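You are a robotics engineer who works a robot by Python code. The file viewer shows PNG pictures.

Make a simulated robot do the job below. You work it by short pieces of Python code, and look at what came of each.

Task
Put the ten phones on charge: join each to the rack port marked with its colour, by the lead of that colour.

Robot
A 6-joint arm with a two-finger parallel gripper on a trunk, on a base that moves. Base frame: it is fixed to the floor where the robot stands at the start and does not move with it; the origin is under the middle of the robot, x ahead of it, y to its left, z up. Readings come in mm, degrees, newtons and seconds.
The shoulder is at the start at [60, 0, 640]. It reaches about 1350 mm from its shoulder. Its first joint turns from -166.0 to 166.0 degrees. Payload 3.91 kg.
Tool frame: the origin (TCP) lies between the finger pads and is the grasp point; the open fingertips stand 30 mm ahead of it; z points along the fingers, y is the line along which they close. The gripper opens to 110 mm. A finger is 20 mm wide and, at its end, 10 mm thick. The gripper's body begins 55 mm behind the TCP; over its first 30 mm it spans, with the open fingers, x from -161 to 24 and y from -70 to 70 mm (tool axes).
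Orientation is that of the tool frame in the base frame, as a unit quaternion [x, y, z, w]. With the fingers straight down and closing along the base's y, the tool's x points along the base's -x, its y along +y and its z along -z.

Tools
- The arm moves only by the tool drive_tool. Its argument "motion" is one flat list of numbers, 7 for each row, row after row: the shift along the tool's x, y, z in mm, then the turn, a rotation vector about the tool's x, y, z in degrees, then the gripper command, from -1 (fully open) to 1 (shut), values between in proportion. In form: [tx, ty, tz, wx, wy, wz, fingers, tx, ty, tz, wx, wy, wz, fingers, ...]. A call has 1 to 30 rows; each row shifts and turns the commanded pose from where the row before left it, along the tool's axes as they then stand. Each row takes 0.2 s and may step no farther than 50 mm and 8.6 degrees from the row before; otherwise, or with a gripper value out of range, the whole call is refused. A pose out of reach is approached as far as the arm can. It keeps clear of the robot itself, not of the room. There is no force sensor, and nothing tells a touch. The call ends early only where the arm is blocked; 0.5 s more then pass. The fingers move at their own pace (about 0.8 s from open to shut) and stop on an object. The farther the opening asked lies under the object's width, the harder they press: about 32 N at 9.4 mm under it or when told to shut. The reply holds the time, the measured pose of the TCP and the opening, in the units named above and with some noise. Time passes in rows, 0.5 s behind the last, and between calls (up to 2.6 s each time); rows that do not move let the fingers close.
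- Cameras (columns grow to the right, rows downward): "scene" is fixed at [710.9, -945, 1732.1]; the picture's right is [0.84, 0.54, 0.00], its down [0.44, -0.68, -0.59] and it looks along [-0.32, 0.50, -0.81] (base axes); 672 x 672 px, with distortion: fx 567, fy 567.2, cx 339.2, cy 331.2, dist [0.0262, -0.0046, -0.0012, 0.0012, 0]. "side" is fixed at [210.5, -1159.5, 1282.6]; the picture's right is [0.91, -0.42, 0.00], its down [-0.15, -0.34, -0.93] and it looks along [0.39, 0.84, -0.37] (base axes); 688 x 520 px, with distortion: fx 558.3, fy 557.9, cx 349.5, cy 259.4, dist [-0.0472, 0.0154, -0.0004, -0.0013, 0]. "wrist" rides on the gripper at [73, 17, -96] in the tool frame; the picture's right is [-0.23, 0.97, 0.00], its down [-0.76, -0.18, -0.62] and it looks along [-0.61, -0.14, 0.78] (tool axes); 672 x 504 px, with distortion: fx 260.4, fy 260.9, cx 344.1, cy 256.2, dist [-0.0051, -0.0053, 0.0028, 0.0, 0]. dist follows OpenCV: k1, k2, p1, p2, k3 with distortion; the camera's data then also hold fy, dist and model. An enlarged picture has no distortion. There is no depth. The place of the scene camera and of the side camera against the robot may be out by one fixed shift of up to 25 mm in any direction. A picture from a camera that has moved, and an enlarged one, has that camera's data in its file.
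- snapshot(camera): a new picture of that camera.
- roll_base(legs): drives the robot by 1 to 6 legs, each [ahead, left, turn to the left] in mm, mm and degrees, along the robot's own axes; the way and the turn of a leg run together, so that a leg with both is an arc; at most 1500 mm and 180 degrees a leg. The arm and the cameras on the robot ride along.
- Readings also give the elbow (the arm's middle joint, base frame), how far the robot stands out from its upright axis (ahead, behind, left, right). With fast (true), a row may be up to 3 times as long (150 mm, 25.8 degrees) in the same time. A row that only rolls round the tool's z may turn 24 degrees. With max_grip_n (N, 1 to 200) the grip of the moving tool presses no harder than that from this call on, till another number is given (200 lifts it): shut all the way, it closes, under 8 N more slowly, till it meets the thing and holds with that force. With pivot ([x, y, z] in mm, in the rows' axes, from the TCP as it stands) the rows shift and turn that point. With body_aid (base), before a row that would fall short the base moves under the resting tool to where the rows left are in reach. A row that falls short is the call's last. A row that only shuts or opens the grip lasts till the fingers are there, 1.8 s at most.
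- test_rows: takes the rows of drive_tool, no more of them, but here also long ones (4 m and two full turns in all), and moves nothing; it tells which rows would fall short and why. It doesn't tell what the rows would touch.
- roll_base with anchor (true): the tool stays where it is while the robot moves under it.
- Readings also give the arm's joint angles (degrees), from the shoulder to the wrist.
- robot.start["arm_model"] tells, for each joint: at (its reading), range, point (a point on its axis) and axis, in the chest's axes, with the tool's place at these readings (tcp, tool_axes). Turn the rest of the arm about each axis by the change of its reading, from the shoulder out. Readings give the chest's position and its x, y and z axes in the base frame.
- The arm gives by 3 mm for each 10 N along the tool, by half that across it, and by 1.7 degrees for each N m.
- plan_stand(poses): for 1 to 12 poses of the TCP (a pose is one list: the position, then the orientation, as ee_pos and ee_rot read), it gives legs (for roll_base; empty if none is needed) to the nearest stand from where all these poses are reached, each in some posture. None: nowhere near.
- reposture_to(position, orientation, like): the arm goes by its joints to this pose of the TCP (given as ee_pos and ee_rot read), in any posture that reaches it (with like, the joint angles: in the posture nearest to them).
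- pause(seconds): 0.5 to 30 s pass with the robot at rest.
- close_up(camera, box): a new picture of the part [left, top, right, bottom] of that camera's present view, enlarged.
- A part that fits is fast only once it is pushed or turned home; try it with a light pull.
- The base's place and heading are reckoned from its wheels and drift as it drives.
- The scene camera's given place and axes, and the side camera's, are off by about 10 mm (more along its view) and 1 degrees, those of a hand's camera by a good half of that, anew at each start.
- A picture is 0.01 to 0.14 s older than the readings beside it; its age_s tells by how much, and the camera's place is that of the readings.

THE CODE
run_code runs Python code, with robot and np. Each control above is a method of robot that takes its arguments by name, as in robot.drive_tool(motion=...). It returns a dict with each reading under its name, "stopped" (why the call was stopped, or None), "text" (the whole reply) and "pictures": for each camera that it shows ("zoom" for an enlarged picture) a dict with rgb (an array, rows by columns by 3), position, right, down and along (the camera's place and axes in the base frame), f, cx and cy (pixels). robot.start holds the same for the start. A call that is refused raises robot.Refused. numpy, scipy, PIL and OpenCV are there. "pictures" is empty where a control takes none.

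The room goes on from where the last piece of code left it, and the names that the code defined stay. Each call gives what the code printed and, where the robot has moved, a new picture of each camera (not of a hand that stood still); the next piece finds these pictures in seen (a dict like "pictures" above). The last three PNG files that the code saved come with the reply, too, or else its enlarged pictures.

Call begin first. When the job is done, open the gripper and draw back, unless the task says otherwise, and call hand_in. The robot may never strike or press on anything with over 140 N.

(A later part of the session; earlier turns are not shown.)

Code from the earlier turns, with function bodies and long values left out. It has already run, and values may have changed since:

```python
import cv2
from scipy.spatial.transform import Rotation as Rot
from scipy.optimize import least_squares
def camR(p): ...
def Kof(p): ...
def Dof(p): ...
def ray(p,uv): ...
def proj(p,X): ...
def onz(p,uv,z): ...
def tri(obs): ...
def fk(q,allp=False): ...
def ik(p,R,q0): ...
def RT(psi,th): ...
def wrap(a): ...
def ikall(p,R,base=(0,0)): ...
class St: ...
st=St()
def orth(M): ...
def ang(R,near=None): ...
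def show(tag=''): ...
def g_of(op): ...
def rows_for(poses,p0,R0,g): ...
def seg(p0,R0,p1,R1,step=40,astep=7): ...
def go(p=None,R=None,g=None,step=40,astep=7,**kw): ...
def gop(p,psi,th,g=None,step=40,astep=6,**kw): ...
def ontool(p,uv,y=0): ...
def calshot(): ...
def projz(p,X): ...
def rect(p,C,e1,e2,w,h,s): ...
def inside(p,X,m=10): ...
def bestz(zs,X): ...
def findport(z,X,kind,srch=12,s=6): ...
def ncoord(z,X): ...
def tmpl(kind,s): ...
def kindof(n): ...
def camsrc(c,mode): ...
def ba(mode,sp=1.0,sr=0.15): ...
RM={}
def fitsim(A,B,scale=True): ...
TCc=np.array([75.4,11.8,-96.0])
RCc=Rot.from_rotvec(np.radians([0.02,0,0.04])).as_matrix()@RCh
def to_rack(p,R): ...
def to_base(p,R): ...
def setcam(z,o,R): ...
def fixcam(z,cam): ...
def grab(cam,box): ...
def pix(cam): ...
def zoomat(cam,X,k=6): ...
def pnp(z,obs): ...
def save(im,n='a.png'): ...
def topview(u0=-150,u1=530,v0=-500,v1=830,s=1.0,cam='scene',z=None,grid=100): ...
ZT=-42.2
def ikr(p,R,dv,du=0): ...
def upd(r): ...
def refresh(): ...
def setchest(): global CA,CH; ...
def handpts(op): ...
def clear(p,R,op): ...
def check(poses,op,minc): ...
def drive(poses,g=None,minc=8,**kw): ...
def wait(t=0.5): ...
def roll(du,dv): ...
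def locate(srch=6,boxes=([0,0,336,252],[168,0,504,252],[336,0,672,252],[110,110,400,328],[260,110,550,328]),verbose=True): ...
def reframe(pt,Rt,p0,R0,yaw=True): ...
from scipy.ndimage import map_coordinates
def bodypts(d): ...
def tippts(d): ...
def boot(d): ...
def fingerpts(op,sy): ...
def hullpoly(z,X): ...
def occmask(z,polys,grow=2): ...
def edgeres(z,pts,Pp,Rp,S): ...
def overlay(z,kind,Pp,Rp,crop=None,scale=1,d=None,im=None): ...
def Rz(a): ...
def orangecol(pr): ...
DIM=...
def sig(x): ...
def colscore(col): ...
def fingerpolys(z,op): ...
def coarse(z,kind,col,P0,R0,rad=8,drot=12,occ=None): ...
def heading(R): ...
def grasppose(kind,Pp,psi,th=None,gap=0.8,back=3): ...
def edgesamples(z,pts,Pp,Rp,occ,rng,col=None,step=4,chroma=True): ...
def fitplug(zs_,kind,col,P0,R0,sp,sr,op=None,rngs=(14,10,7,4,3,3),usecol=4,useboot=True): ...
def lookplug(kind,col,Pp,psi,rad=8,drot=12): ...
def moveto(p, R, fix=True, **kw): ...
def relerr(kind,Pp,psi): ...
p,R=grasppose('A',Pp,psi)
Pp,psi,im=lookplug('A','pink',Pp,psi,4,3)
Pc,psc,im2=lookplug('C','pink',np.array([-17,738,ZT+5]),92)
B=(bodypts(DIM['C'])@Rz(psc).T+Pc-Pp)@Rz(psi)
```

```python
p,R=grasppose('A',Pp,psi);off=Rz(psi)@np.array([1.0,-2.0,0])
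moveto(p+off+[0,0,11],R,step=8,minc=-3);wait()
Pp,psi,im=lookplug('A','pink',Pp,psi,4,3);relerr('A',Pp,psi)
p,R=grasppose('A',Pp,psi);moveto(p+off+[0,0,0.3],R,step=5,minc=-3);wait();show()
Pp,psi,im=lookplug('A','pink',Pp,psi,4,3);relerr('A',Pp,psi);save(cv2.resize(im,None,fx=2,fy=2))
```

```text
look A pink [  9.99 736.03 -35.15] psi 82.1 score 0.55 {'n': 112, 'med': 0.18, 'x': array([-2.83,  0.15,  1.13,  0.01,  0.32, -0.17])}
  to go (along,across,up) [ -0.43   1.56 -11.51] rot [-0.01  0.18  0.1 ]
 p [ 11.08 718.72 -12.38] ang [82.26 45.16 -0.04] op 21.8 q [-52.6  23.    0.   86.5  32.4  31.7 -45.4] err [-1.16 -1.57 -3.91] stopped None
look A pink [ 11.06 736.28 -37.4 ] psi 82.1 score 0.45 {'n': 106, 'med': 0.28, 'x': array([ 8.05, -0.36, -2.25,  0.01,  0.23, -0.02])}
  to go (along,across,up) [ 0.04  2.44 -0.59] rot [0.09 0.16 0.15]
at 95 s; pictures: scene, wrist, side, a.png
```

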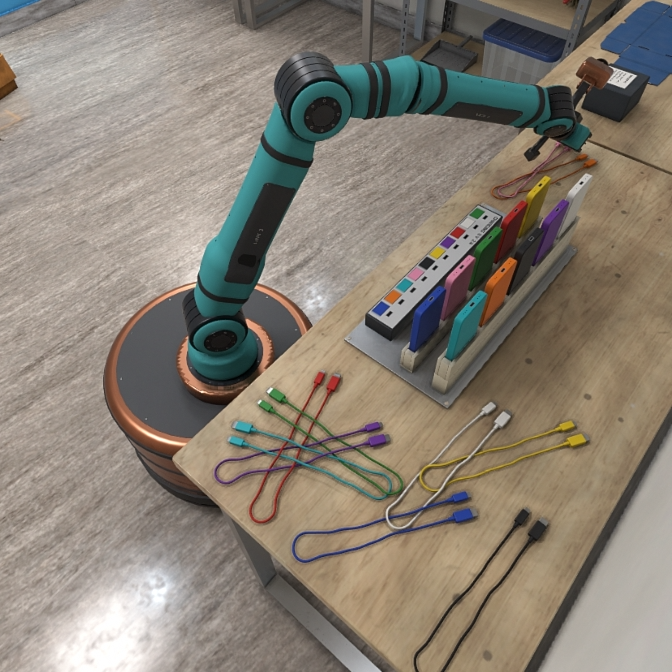

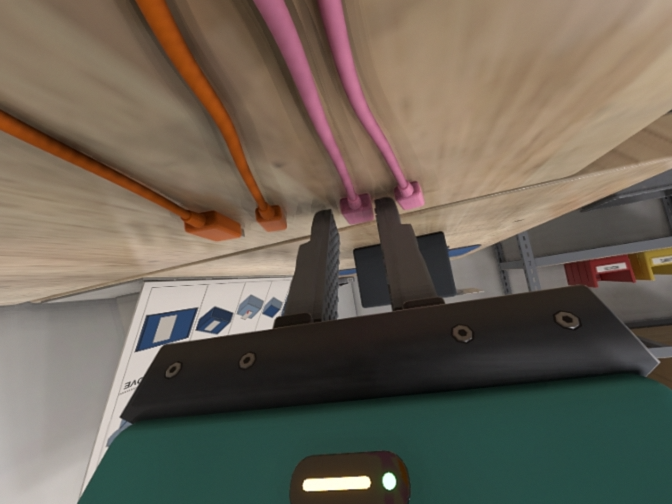

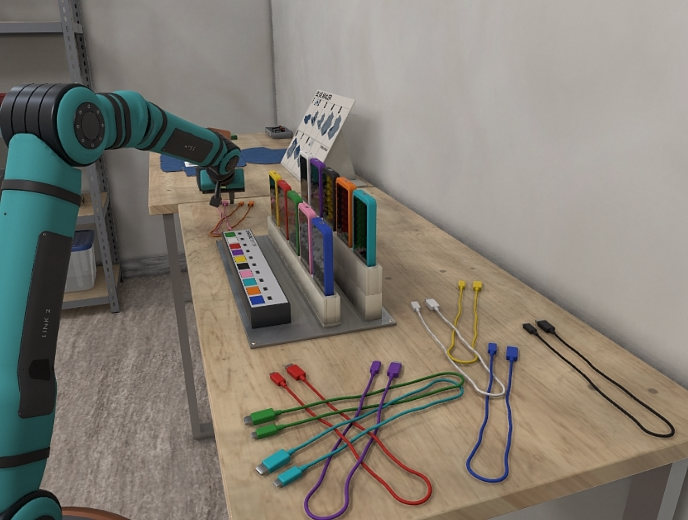

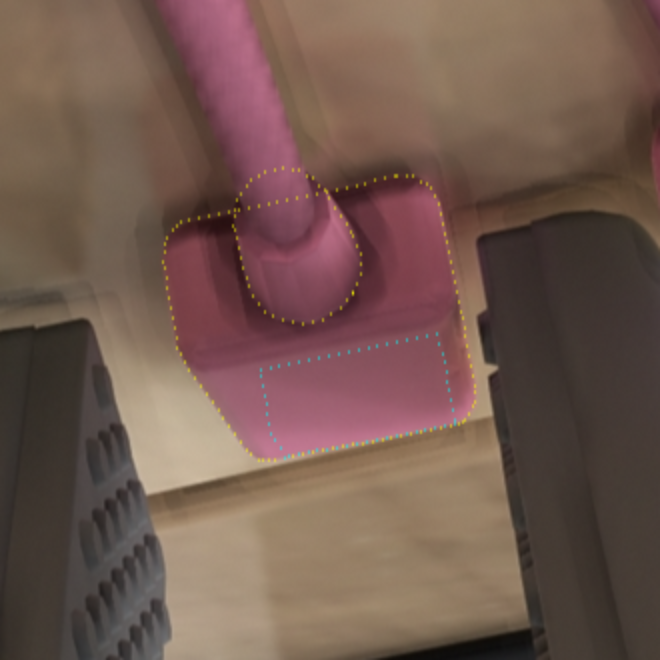

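```python
def nominal(kind,th=None):
    p,R=grasppose(kind,np.zeros(3),0,th);return -R.T@p,R.T
def inhand(kind,col,init=None,verbose=True):
    hp,hR=init if init is not None else nominal(kind)
    refresh();z=zoomat('wrist',st.p+st.R@hp,6)
    Pp,Rp,info=fitplug([z],kind,col,z['tp']+z['tR']@hp,z['tR']@hR,np.array([3,1,2]),np.array([.7,4,.7]),st.op)
    hp,hR=z['tR'].T@(Pp-z['tp']),z['tR'].T@Rp;n=nominal(kind)
    if verbose: print('inhand dp',n[1].T@(hp-n[0]),'dr',np.degrees(Rot.from_matrix(n[1].T@hR).as_rotvec()),info['n'],info['med'],'op',st.op)
    return (hp,hR),overlay(z,kind,Pp,Rp,crop=330)
go(st.cp+[0,0,-0.6],minc=-3);go(g=1.0,minc=-3);wait();show()
h,im=inhand('A','pink')
go(st.cp+[0,0,10],step=5,minc=-3);go(st.cp+[0,-30,60],step=15);wait();show()
st.h,im2=inhand('A','pink',h);save(cv2.resize(np.hstack([im,im2]),None,fx=2,fy=2))
```

```text
p [ 12.81 718.91 -13.28] ang [82.22 44.94  0.07] op 14.7 q [-52.6  23.1   0.   86.4  32.3  31.8 -45.3] err [ 0.58 -1.37 -4.2 ] stopped None
inhand dp [-2.47  0.42  0.95] dr [-0.1   1.03  0.25] 73 0.09 op 14.7
 p [ 12.03 688.49  57.35] ang [82.25 44.99  0.02] op 14.7 q [-51.5  19.1   0.   84.8  29.1  37.1 -41.9] err [-0.21 -1.8  -3.57] stopped None
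inhand dp [-2.02  0.42  0.82] dr [0.23 0.67 0.1 ] 76 0.31 op 14.7
at 99 s; pictures: scene, wrist, side, a.png
```

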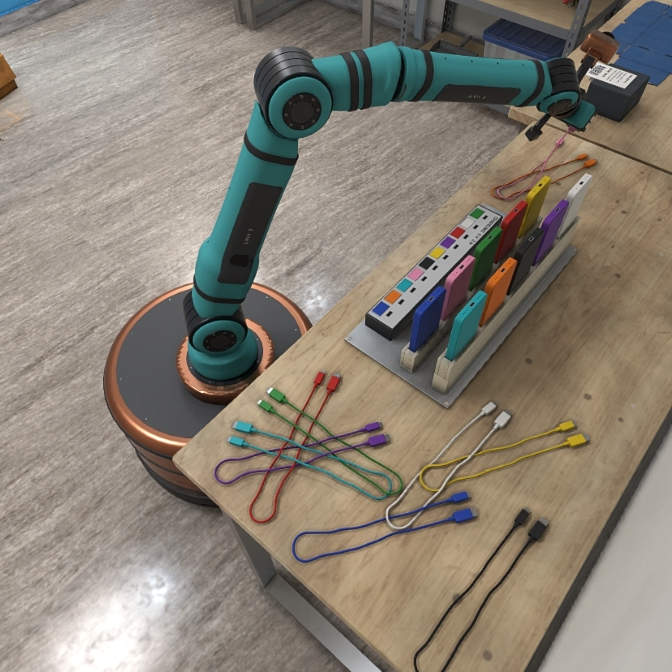

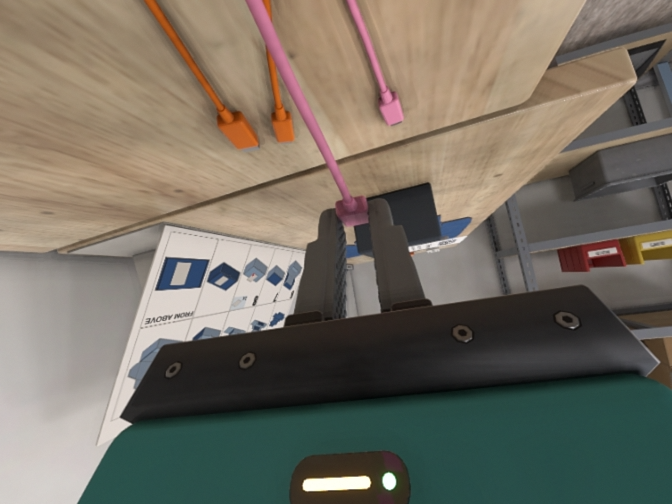

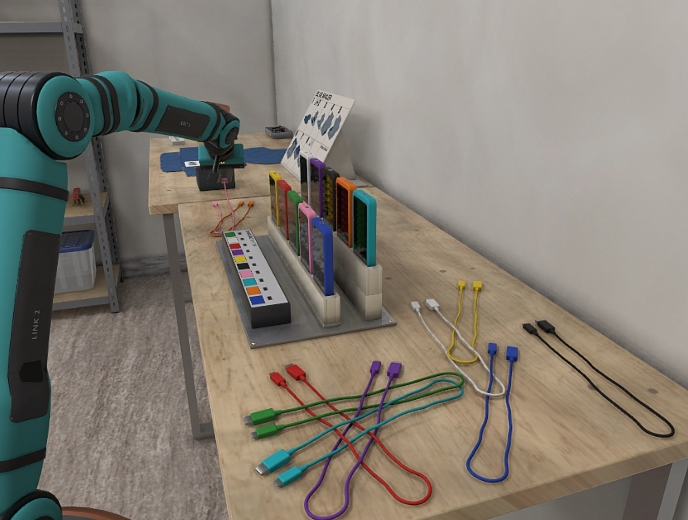

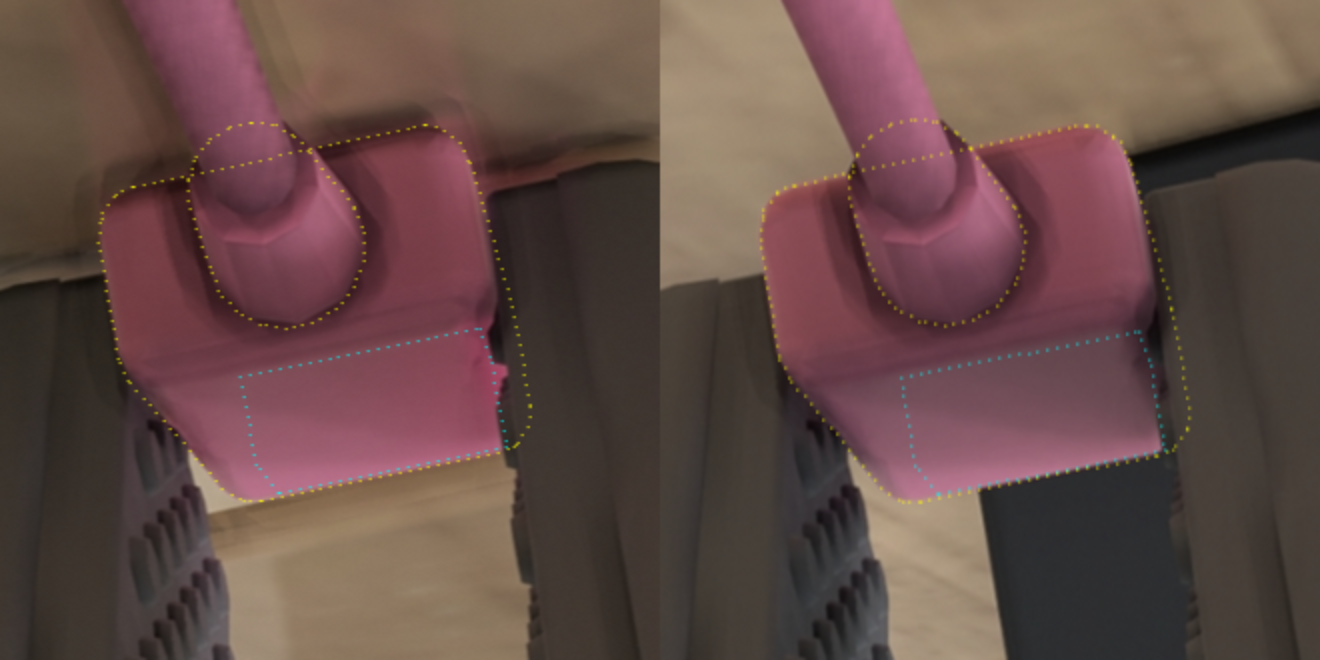

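```python
gop([10,580,200],90,30,step=25);wait()
a=zoomat('side',[0,580,70],3)['rgb'];b=zoomat('scene',[0,580,50],3.5)['rgb']
gop([-10,400,200],150,-20,step=20,astep=5);wait();show()
a2=zoomat('side',[0,480,90],3)['rgb'];b2=zoomat('scene',[0,480,60],3)['rgb']
def hcat(*ims,h=None):
    h=h or min(i.shape[0] for i in ims);return np.hstack([cv2.resize(i,(int(i.shape[1]*h/i.shape[0]),h),interpolation=cv2.INTER_AREA) for i in ims])
save(hcat(a,b));save(hcat(a2,b2),'b.png')
```

```text
p [-11.84 398.78 197.97] ang [150.24 -20.04   0.23] op 14.7 q [-51.    6.    0.   82.7 -20.1  90.2 -93.3] err [-1.84 -1.22 -2.03] stopped None
at 106 s; pictures: scene, wrist, side, a.png, b.png
```

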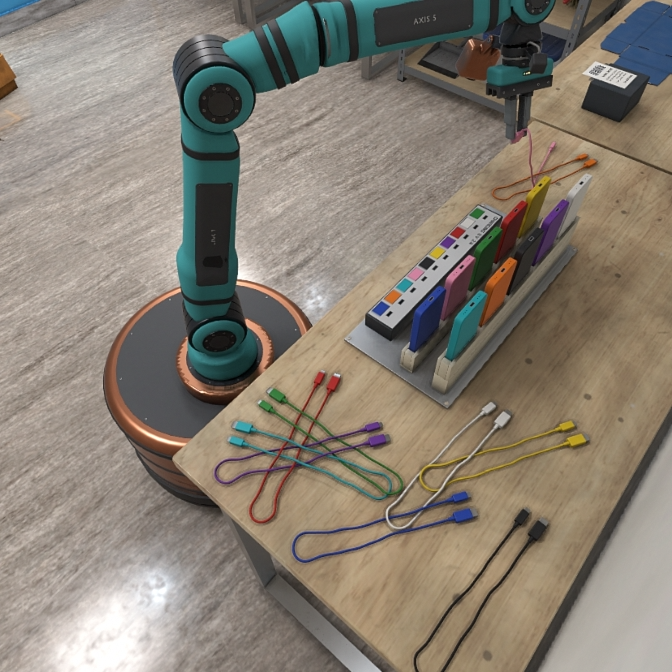

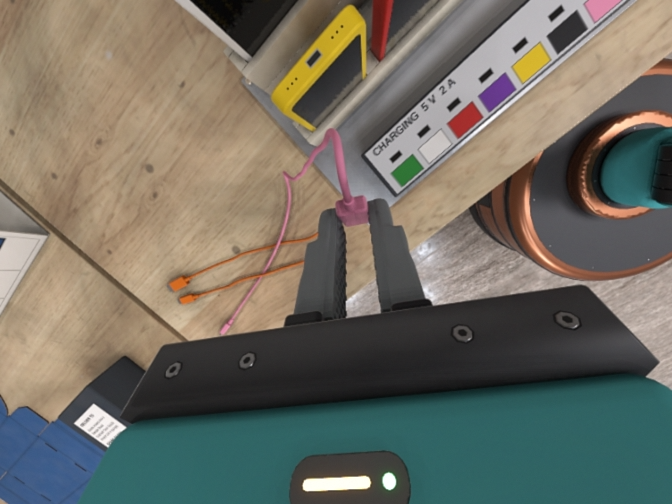

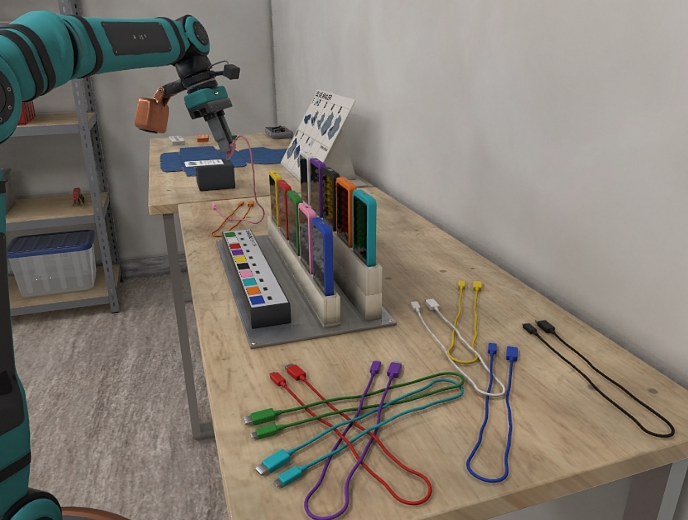

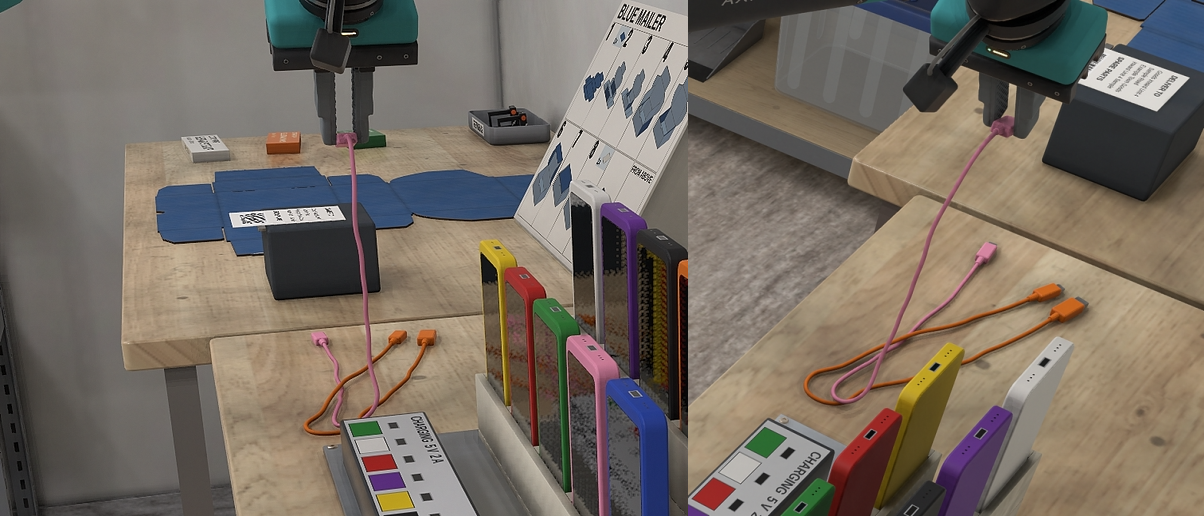

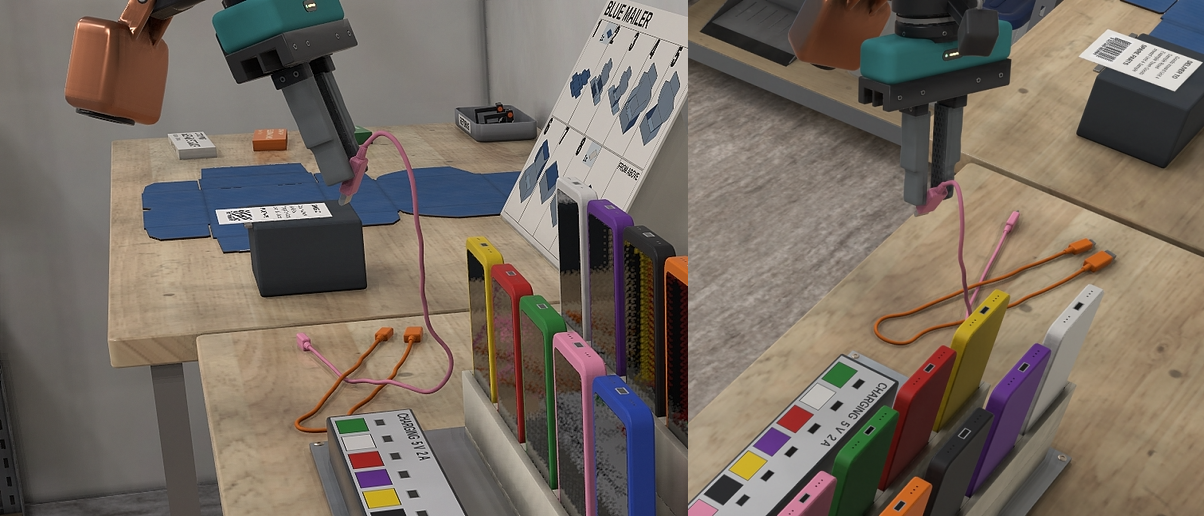

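```python
RINS=np.array([[0,0,-1.],[0,-1,0],[-1,0,0]]).T  # plug axes (tip, width, thickness) when plugged
def inspose(name,h,height):
    d=DIM[name[0]];Pp=RM[name]+[0,0,height+d['L']/2+d['tl']];R=RINS@h[1].T
    return Pp-R@h[0],R
p,R=inspose('Apink',st.h,40);print(p,ang(R),np.linalg.det(RINS))
gop([-40,260,150],180,-45,step=15,astep=5)
go(p,R,step=15);wait();show()
st.h,im=inhand('A','pink',st.h)
z=zoomat('side',RM['Apink']+[0,0,40],6);zz=zoomat('scene',RM['Apink']+[0,0,40],6)
Pp=st.p+st.R@st.h[0];Rp=st.R@st.h[1]
save(hcat(overlay(z,'A',Pp,Rp),overlay(zz,'A',Pp,Rp)));save(hcat(zoomat('scene',[0,430,0],2)['rgb'],zoomat('wrist',RM['Apink'],3)['rgb']),'b.png')
```

```text
[-23.42 114.3   78.56] [-179.77  -44.33   -0.1 ] 1.0
 p [-22.06 113.71  77.42] ang [-179.77  -44.45    0.21] op 14.7 q [ -35.3  -23.5    0.   127.4  -39.3   47.1 -118.9] err [ 1.36 -0.58 -1.14] stopped None
inhand dp [-1.92  0.33  0.64] dr [ 0.23  0.38 -0.14] 76 0.21 op 14.7
at 113 s; pictures: scene, wrist, side, a.png, b.png
```

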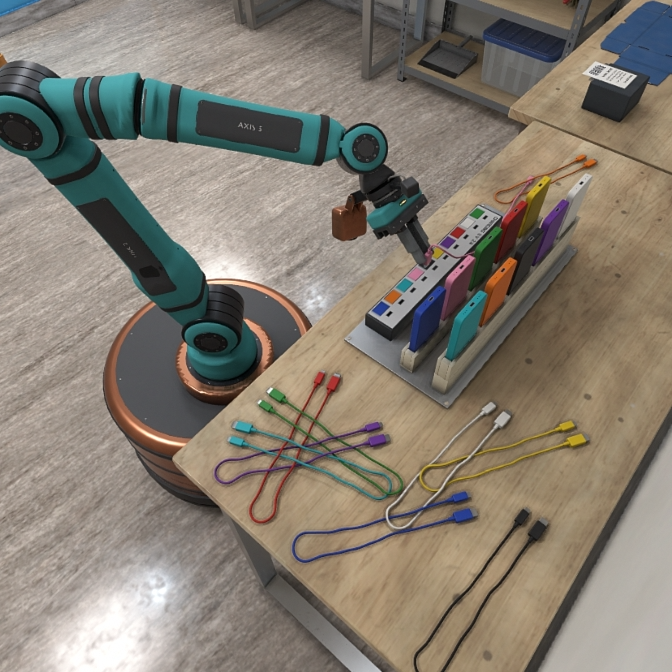

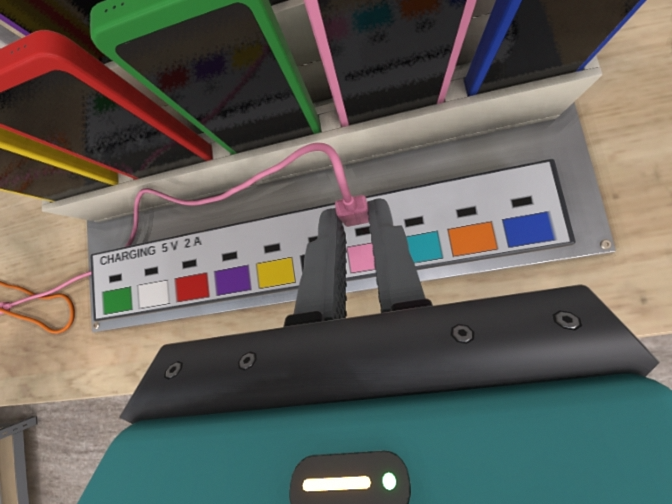

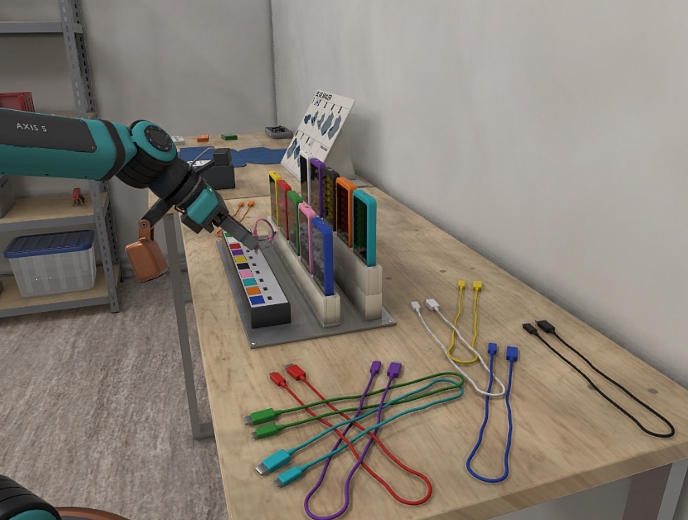

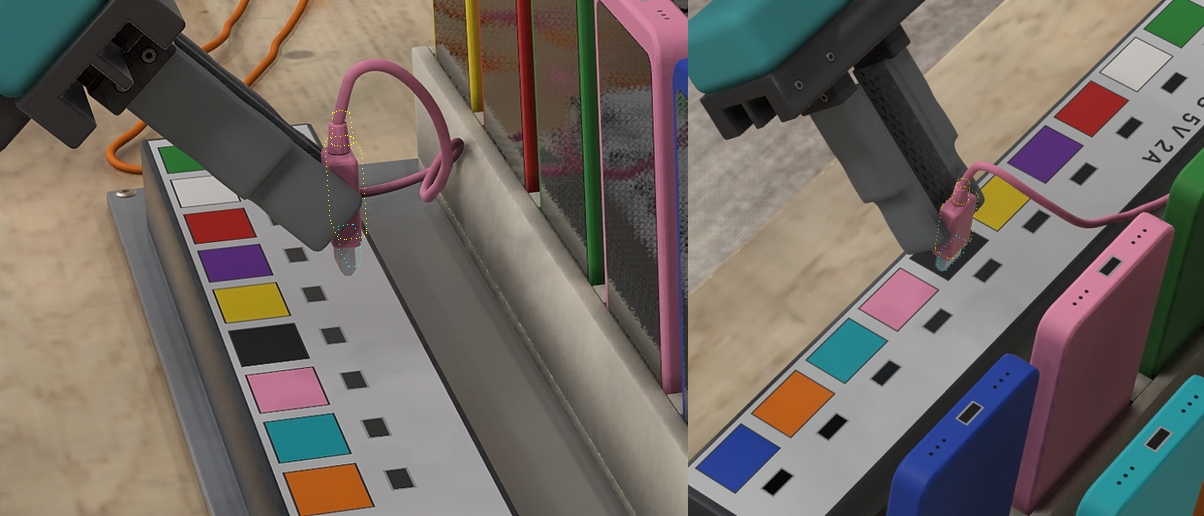

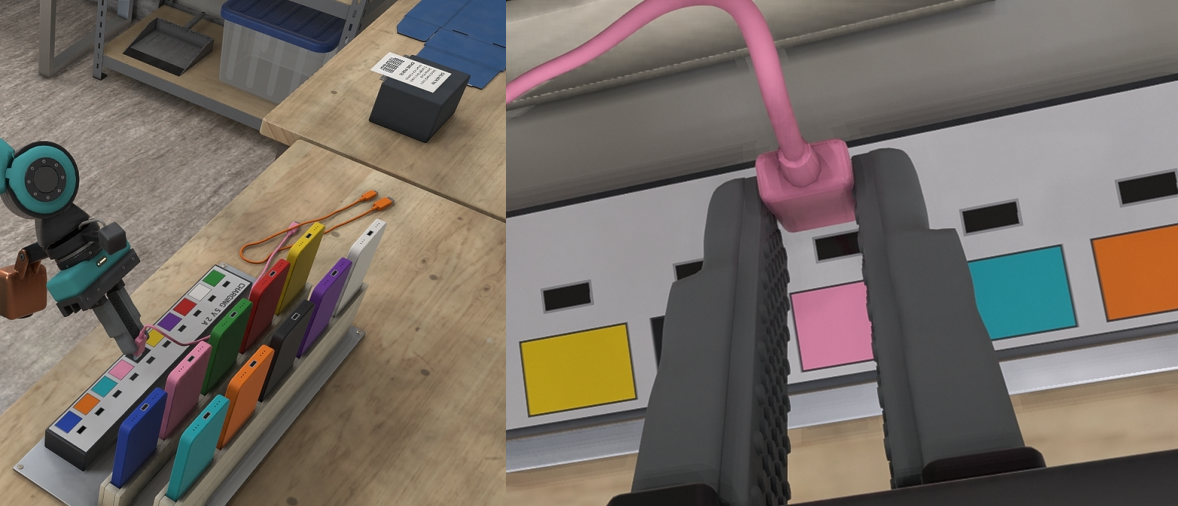

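```python
def locate2(target,srch=4,verbose=False):
    # hand position from the free ports; orientation held near the reading
    refresh();f=st.w;cand=[n for n in RM if n not in st.used and inside(f,RM[n],20)]
    cand=sorted(cand,key=lambda n:np.linalg.norm(RM[n]-RM[target]))[:9];obs=[];nn=[]
    for n in cand:
        uv=projz(f,RM[n]);dist=np.linalg.norm(RM[n]-f['position']);k=np.clip(dist/45,2.5,6);w,h=672/k,504/k
        l=np.clip(uv[0]-w/2,0,672-w);t=np.clip(uv[1]-h/2,0,504-h);z=grab('wrist',[l,t,l+w,t+h])
        m=occmask(z,fingerpolys(z,st.op),1);hw=(8,4) if n[0]=='A' else (6.5,3.5)
        cs=projz(z,RM[n]+np.array([[a*hw[1],b*hw[0],0] for a in(-1,1) for b in(-1,0,1)])).astype(int)
        if any(not(0<=x<672 and 0<=y<m.shape[0]) or m[y,x] for x,y in cs): continue
        X,sc=findport(z,RM[n],kindof(n),srch)
        if sc>(0.95 if n[0]=='A' else 0.8): obs.append((RM[n],ncoord(z,X)));nn.append(n)
    if len(obs)<2: print('few ports',nn);return None
    o0=f['position'];R0=camR(f)
    while True:
        X=np.array([o[0] for o in obs]);n_=np.array([o[1] for o in obs])
        def F(x):
            c=(X-o0-x[:3])@(R0@Rot.from_rotvec(np.radians(x[3:])).as_matrix().T).T
            return np.r_[((c[:,:2]/c[:,2:]-n_)/0.0004).ravel(),x[:3]/4,x[3:]/0.12]
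        s=least_squares(F,np.zeros(6));e=np.linalg.norm(s.fun[:-6].reshape(-1,2),axis=1)
        if e.max()<3 or len(obs)<=3: break
        k=e.argmax();obs.pop(k);nn.pop(k)
    R=R0@Rot.from_rotvec(np.radians(s.x[3:])).as_matrix().T;Rt=R.T@RCc;pt=o0+s.x[:3]-Rt@TCc
    if verbose or e.max()>3: print('  ports',nn,'e',e,'dp',pt-st.p,'dr',s.x[3:])
    return pt,Rt
def tipof(kind,Pp,Rp): d=DIM[kind];return Pp+Rp[:,0]*(d['L']/2+d['tl'])
def rerr(Rp): return np.degrees(Rot.from_matrix(Rp@RINS.T).as_rotvec())
def fixedfit(name,col,pt,Rt,cams=('side','scene'),sp=(2,2,2)):
    kind=name[0];Pp=pt+Rt@st.h[0];Rp=Rt@st.h[1];zs_=[]
    for cam in cams:
        z=zoomat(cam,Pp,6);z['extra']=fingerpolys(dict(z,tp=pt,tR=Rt),st.op)[2:];zs_.append(z)
    P2,R2,info=fitplug(zs_,kind,col,Pp,Rp,np.array(sp),np.array([.5,2,1]),None,rngs=(6,4,3,2,2),usecol=3)
    print('  fixed cams: tip',tipof(kind,P2,R2)-RM[name],'rot',rerr(R2),info['n'],info['med'])
    return P2,R2,np.hstack([overlay(z,kind,P2,R2,crop=200,scale=3) for z in zs_])
def measure(name,col,verbose=False):
    pt,Rt=locate2(name,verbose=verbose);Pp=pt+Rt@st.h[0];Rp=Rt@st.h[1];e=tipof(name[0],Pp,Rp)-RM[name]
    print('  wrist: tip',e,'rot',rerr(Rp));return pt,Rt,e
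def aim(name,pt,Rt,height,off=(0,0),rot=True,**kw):
    p,R=inspose(name,st.h,height);p=p+[off[0],off[1],0]
    if not rot:
        e=tipof(name[0],pt+Rt@st.h[0],Rt@st.h[1])-RM[name];go(st.cp+np.array([off[0],off[1],height])-e,**kw)
    else: go(st.cp+p-pt,R@Rt.T@st.cR,**kw)
pt,Rt,e=measure('Apink','pink',True);fixedfit('Apink','pink',pt,Rt)
aim('Apink',pt,Rt,9,step=8,minc=0);wait()
st.h,im=inhand('A','pink',st.h)
pt,Rt,e=measure('Apink','pink',True);P2,R2,im2=fixedfit('Apink','pink',pt,Rt)
save(im2);save(cv2.resize(im,None,fx=2,fy=2),'b.png')
```

```text
ports ['Aorange', 'Ayellow', 'Ablue', 'Apurple', 'Ared', 'Awhite'] e [0.24 0.16 0.16 0.03 0.47 0.49] dp [-2.25  0.83 -0.18] dr [-0.04  0.01 -0.03]
  wrist: tip [-0.75  0.19 38.63] rot [-0.12  0.17 -0.02]
  fixed cams: tip [-0.07  0.31 35.71] rot [-0.86  0.86 -0.28] 75 0.36
inhand dp [-1.38  0.27  0.6 ] dr [ 0.35 -0.12 -0.13] 75 0.13 op 14.7
  ports ['Ateal', 'Aorange', 'Ayellow', 'Ablue', 'Apurple', 'Ared', 'Awhite'] e [0.27 0.16 0.16 0.22 0.25 0.74 0.5 ] dp [-1.06 -0.38  1.05] dr [0.01 0.   0.01]
  wrist: tip [-0.97 -0.87  8.56] rot [-0.14  0.61 -0.15]
  fixed cams: tip [-0.41 -0.69  6.08] rot [-0.69  1.15 -0.04] 69 0.19
at 115 s; pictures: scene, wrist, side, a.png, b.png
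```

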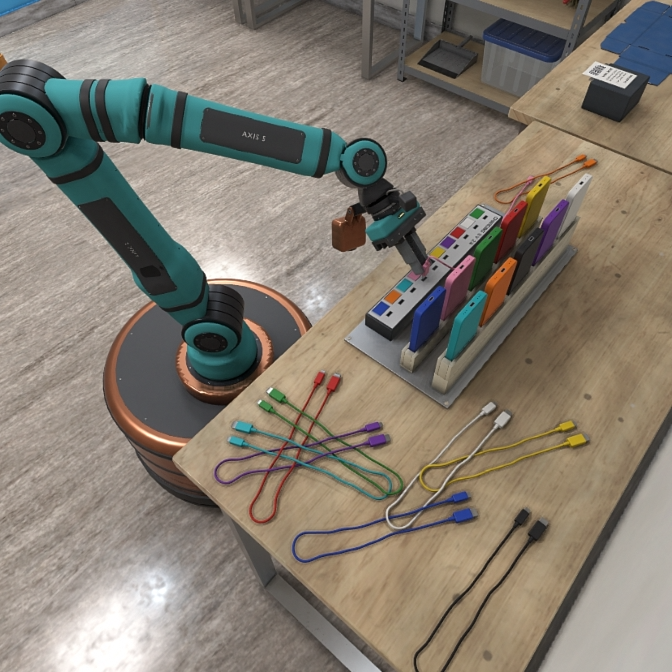

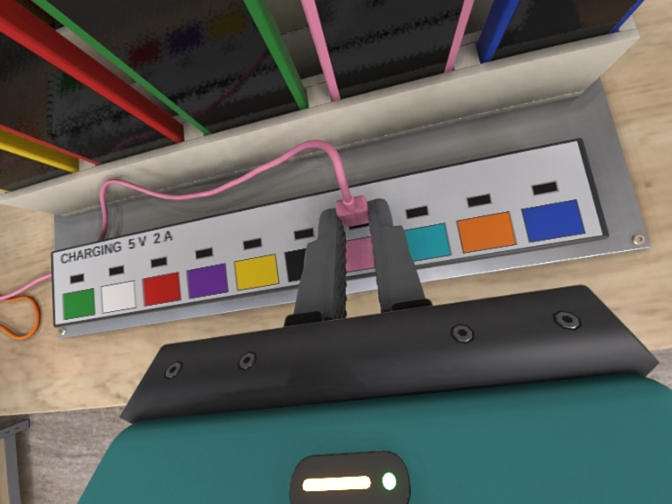

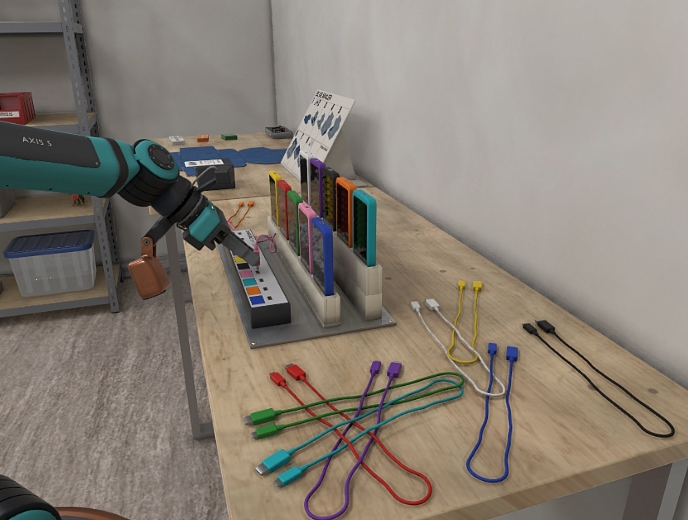

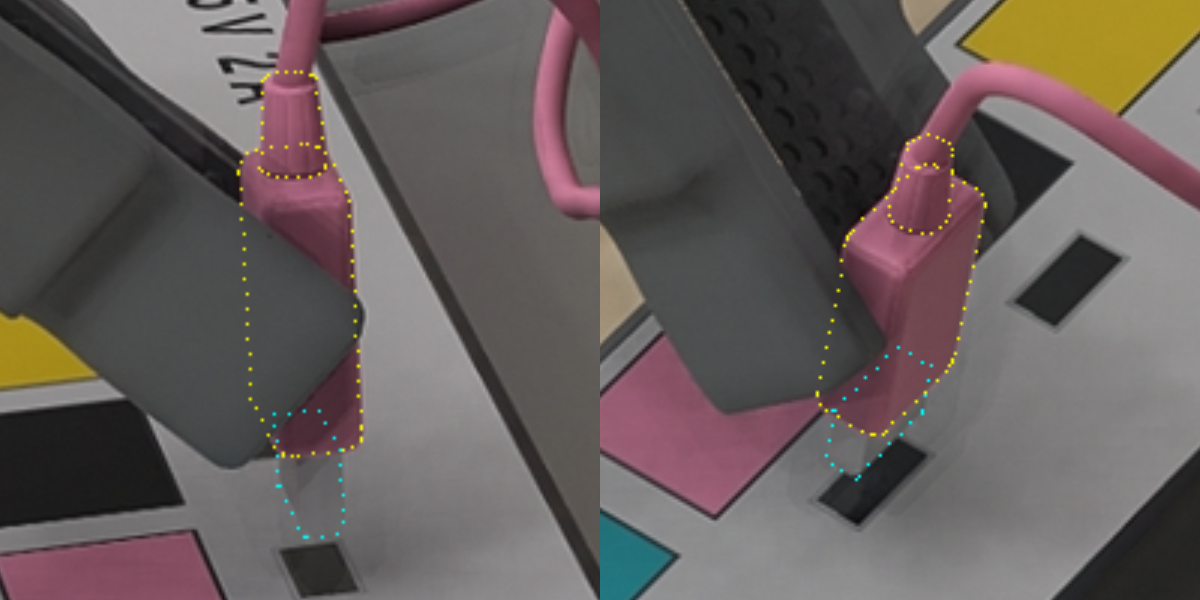

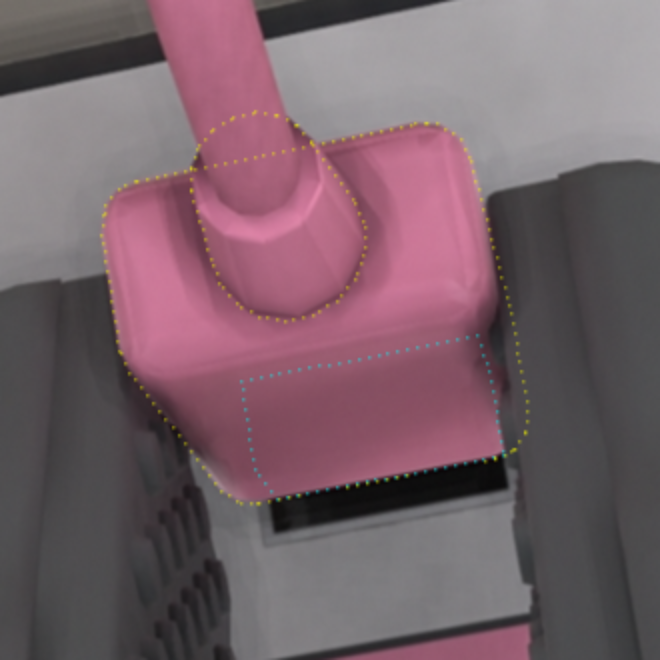

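```python
DIM['A'].update(L=28,W=15.95,H=9.0);DIM['C'].update(L=24,W=12.5,H=8.0)
st.h,im=inhand('A','pink',st.h)
pt,Rt,e=measure('Apink','pink');P2,R2,im2=fixedfit('Apink','pink',pt,Rt)
for hgt in (3.5,2):
    aim('Apink',pt,Rt,hgt,step=8,minc=0);wait()
    pt,Rt,e=measure('Apink','pink');P2,R2,im2=fixedfit('Apink','pink',pt,Rt)
save(im2)
```

```text
inhand dp [ 1.11  0.07 -0.15] dr [ 0.36 -0.5  -0.  ] 75 0.18 op 14.7
  wrist: tip [-0.44 -0.72  6.01] rot [-0.26  0.98 -0.16]
  fixed cams: tip [-0.47 -0.65  6.2 ] rot [-0.45  1.18 -0.1 ] 71 0.28
  wrist: tip [-0.15  0.65  3.14] rot [ 0.37  0.3  -0.15]
  fixed cams: tip [-0.21  0.8   3.25] rot [ 0.27  0.43 -0.15] 69 0.27
  wrist: tip [0.3  0.18 2.11] rot [ 0.28 -0.21  0.36]
  fixed cams: tip [0.32 0.18 2.37] rot [ 0.13 -0.29  0.36] 70 0.27
at 117 s; pictures: scene, wrist, side, a.png
```

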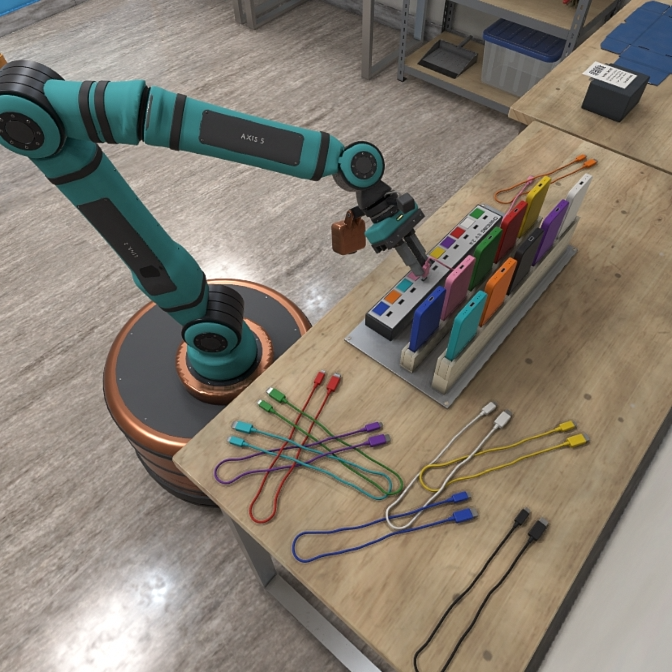

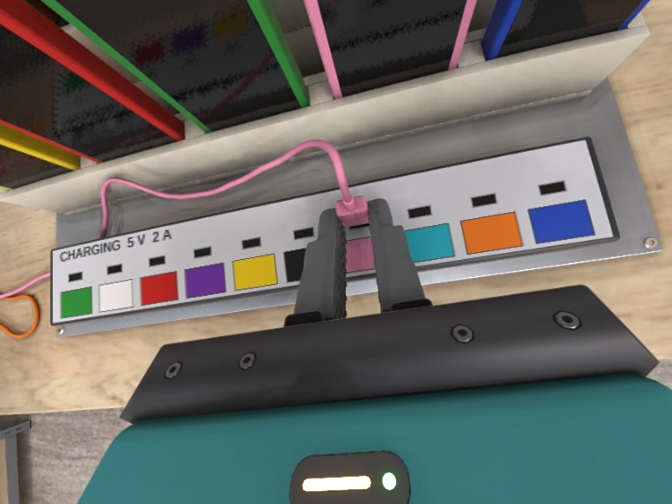

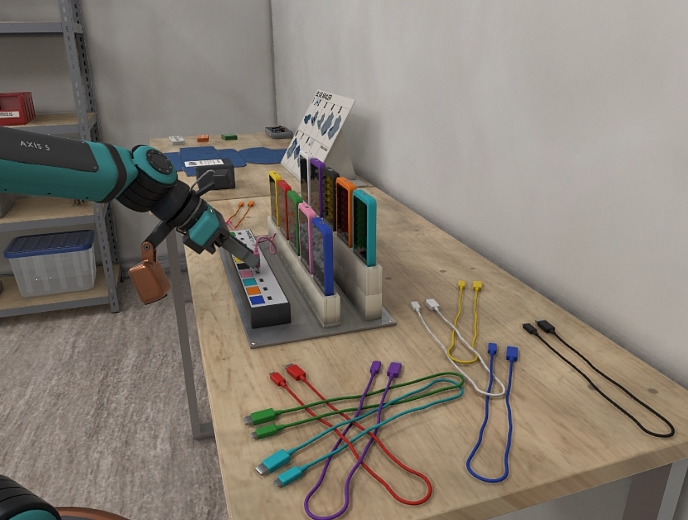

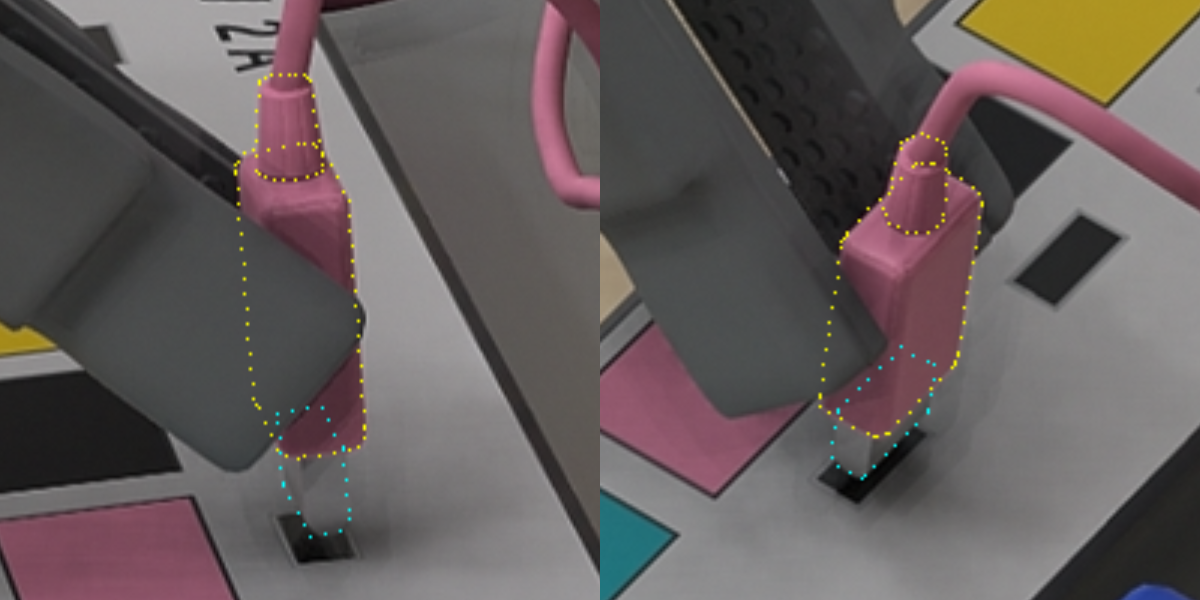

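```python
z0=st.cp[2]-e[2]
go(st.cp+[-0.2,0,0],minc=-5)
for dz in (4,3,3,2,2):
    go(st.cp+[0,0,-dz],step=2,minc=-8);wait()
    st.h,im=inhand('A','pink',st.h)
    print('cmd depth %.1f'%(st.cp[2]-z0));pt,Rt,e=measure('Apink','pink')
    if e[2]-(st.cp[2]-z0)>3: break
P2,R2,im2=fixedfit('Apink','pink',pt,Rt);save(im2)
```

```text
inhand dp [ 1.02  0.08 -0.12] dr [ 0.38 -0.57 -0.03] 75 0.16 op 14.7
cmd depth -1.9
  wrist: tip [-0.23  0.27 -1.33] rot [ 0.35 -0.31  0.38]
inhand dp [ 0.92  0.06 -0.13] dr [ 0.18 -0.37 -0.15] 77 0.17 op 14.7
cmd depth -4.9
  wrist: tip [-0.15 -0.06 -3.14] rot [ 0.35 -0.73  0.51]
inhand dp [ 0.83  0.07 -0.09] dr [ 0.24 -0.38 -0.13] 76 0.16 op 14.7
cmd depth -7.9
  wrist: tip [-0.2  -0.23 -4.12] rot [ 0.35 -0.78  0.47]
  fixed cams: tip [-0.16 -0.35 -4.41] rot [-0.29 -0.81  0.4 ] 69 0.31
at 121 s; pictures: scene, wrist, side, a.png
```

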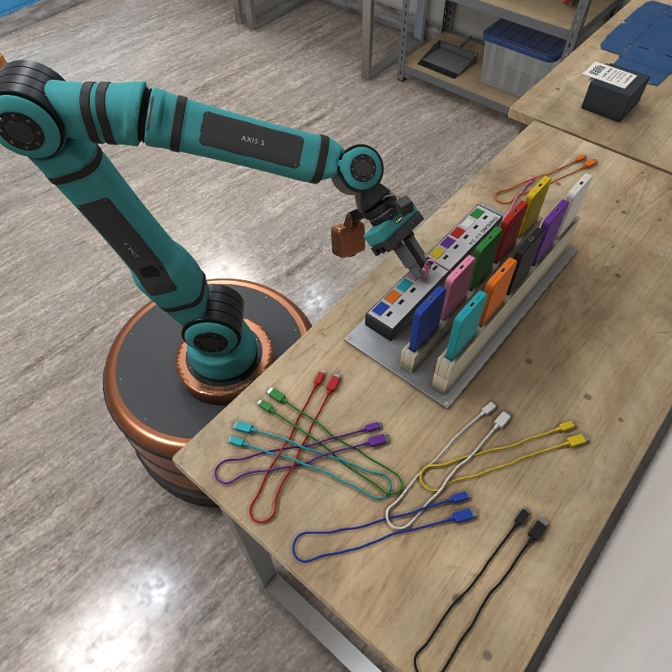

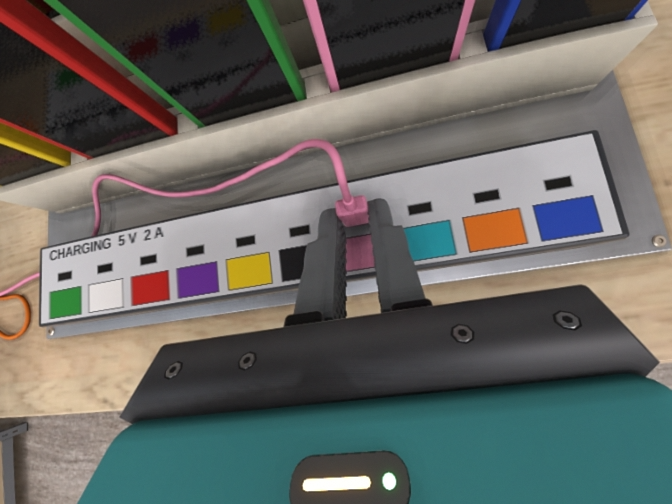

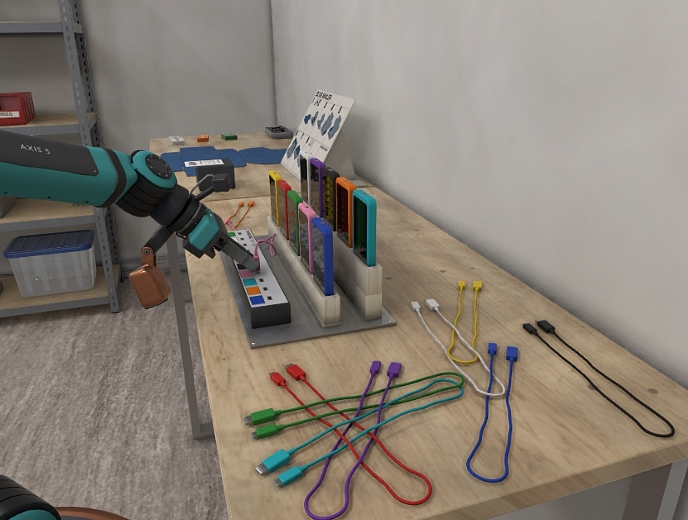

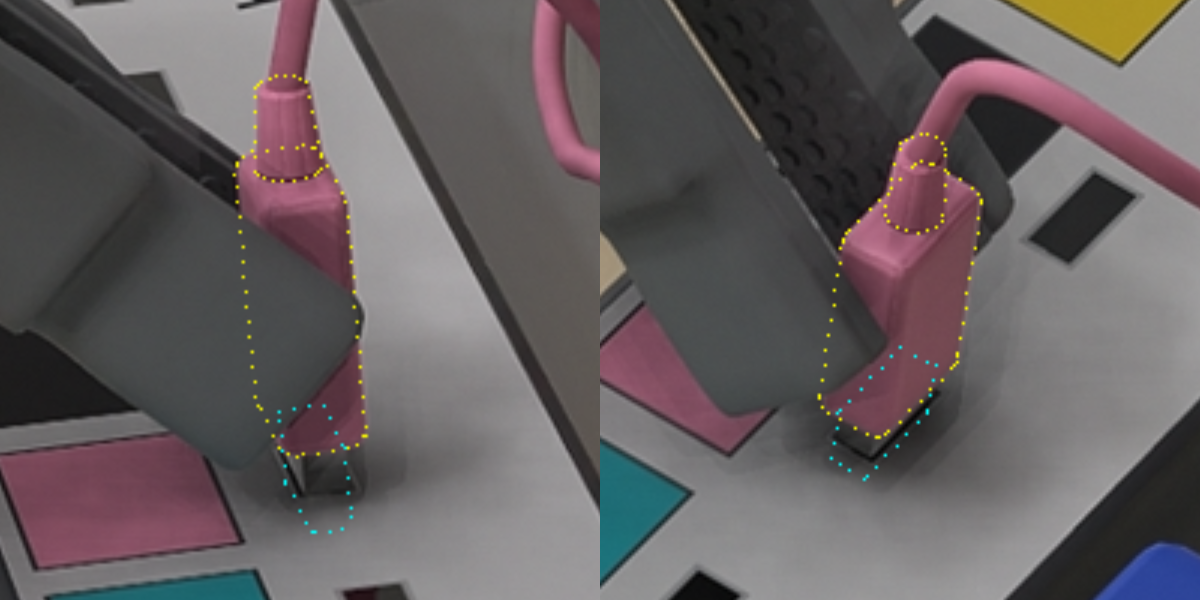

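```python
for dz in (2,2,2,2,2):
    go(st.cp+[0,0,-dz],step=2,minc=-15);wait()
    st.h,im=inhand('A','pink',st.h)
    print('cmd depth %.1f'%(st.cp[2]-z0));pt,Rt,e=measure('Apink','pink')
    if e[2]-(st.cp[2]-z0)>7.5: break
P2,R2,im2=fixedfit('Apink','pink',pt,Rt);save(im2)
```

```text
inhand dp [ 0.86  0.07 -0.1 ] dr [ 0.24 -0.38 -0.17] 76 0.16 op 14.7
cmd depth -9.9
  wrist: tip [-0.16 -0.27 -4.94] rot [ 0.3  -0.94  0.45]
inhand dp [ 0.72  0.07 -0.07] dr [ 0.2  -0.31 -0.23] 76 0.18 op 14.7
cmd depth -11.9
  wrist: tip [-0.12 -0.23 -7.7 ] rot [ 0.33 -0.91  0.49]
inhand dp [ 0.63  0.09 -0.05] dr [ 0.17 -0.26 -0.23] 76 0.16 op 14.7
cmd depth -13.9
  wrist: tip [-0.12 -0.24 -8.89] rot [ 0.28 -1.18  0.39]
inhand dp [ 0.55  0.09 -0.03] dr [ 0.13 -0.24 -0.23] 76 0.16 op 14.7
cmd depth -15.9
  wrist: tip [-0.1  -0.24 -8.86] rot [ 0.38 -1.44  0.52]
inhand dp [ 0.56  0.09 -0.03] dr [ 0.13 -0.23 -0.23] 76 0.17 op 14.7
cmd depth -17.9
  wrist: tip [-0.09 -0.23 -8.92] rot [ 0.29 -1.81  0.49]
  fixed cams: tip [ 0.13 -0.28 -9.28] rot [-0.32 -1.75  0.29] 67 0.39
at 126 s; pictures: scene, wrist, side, a.png
```

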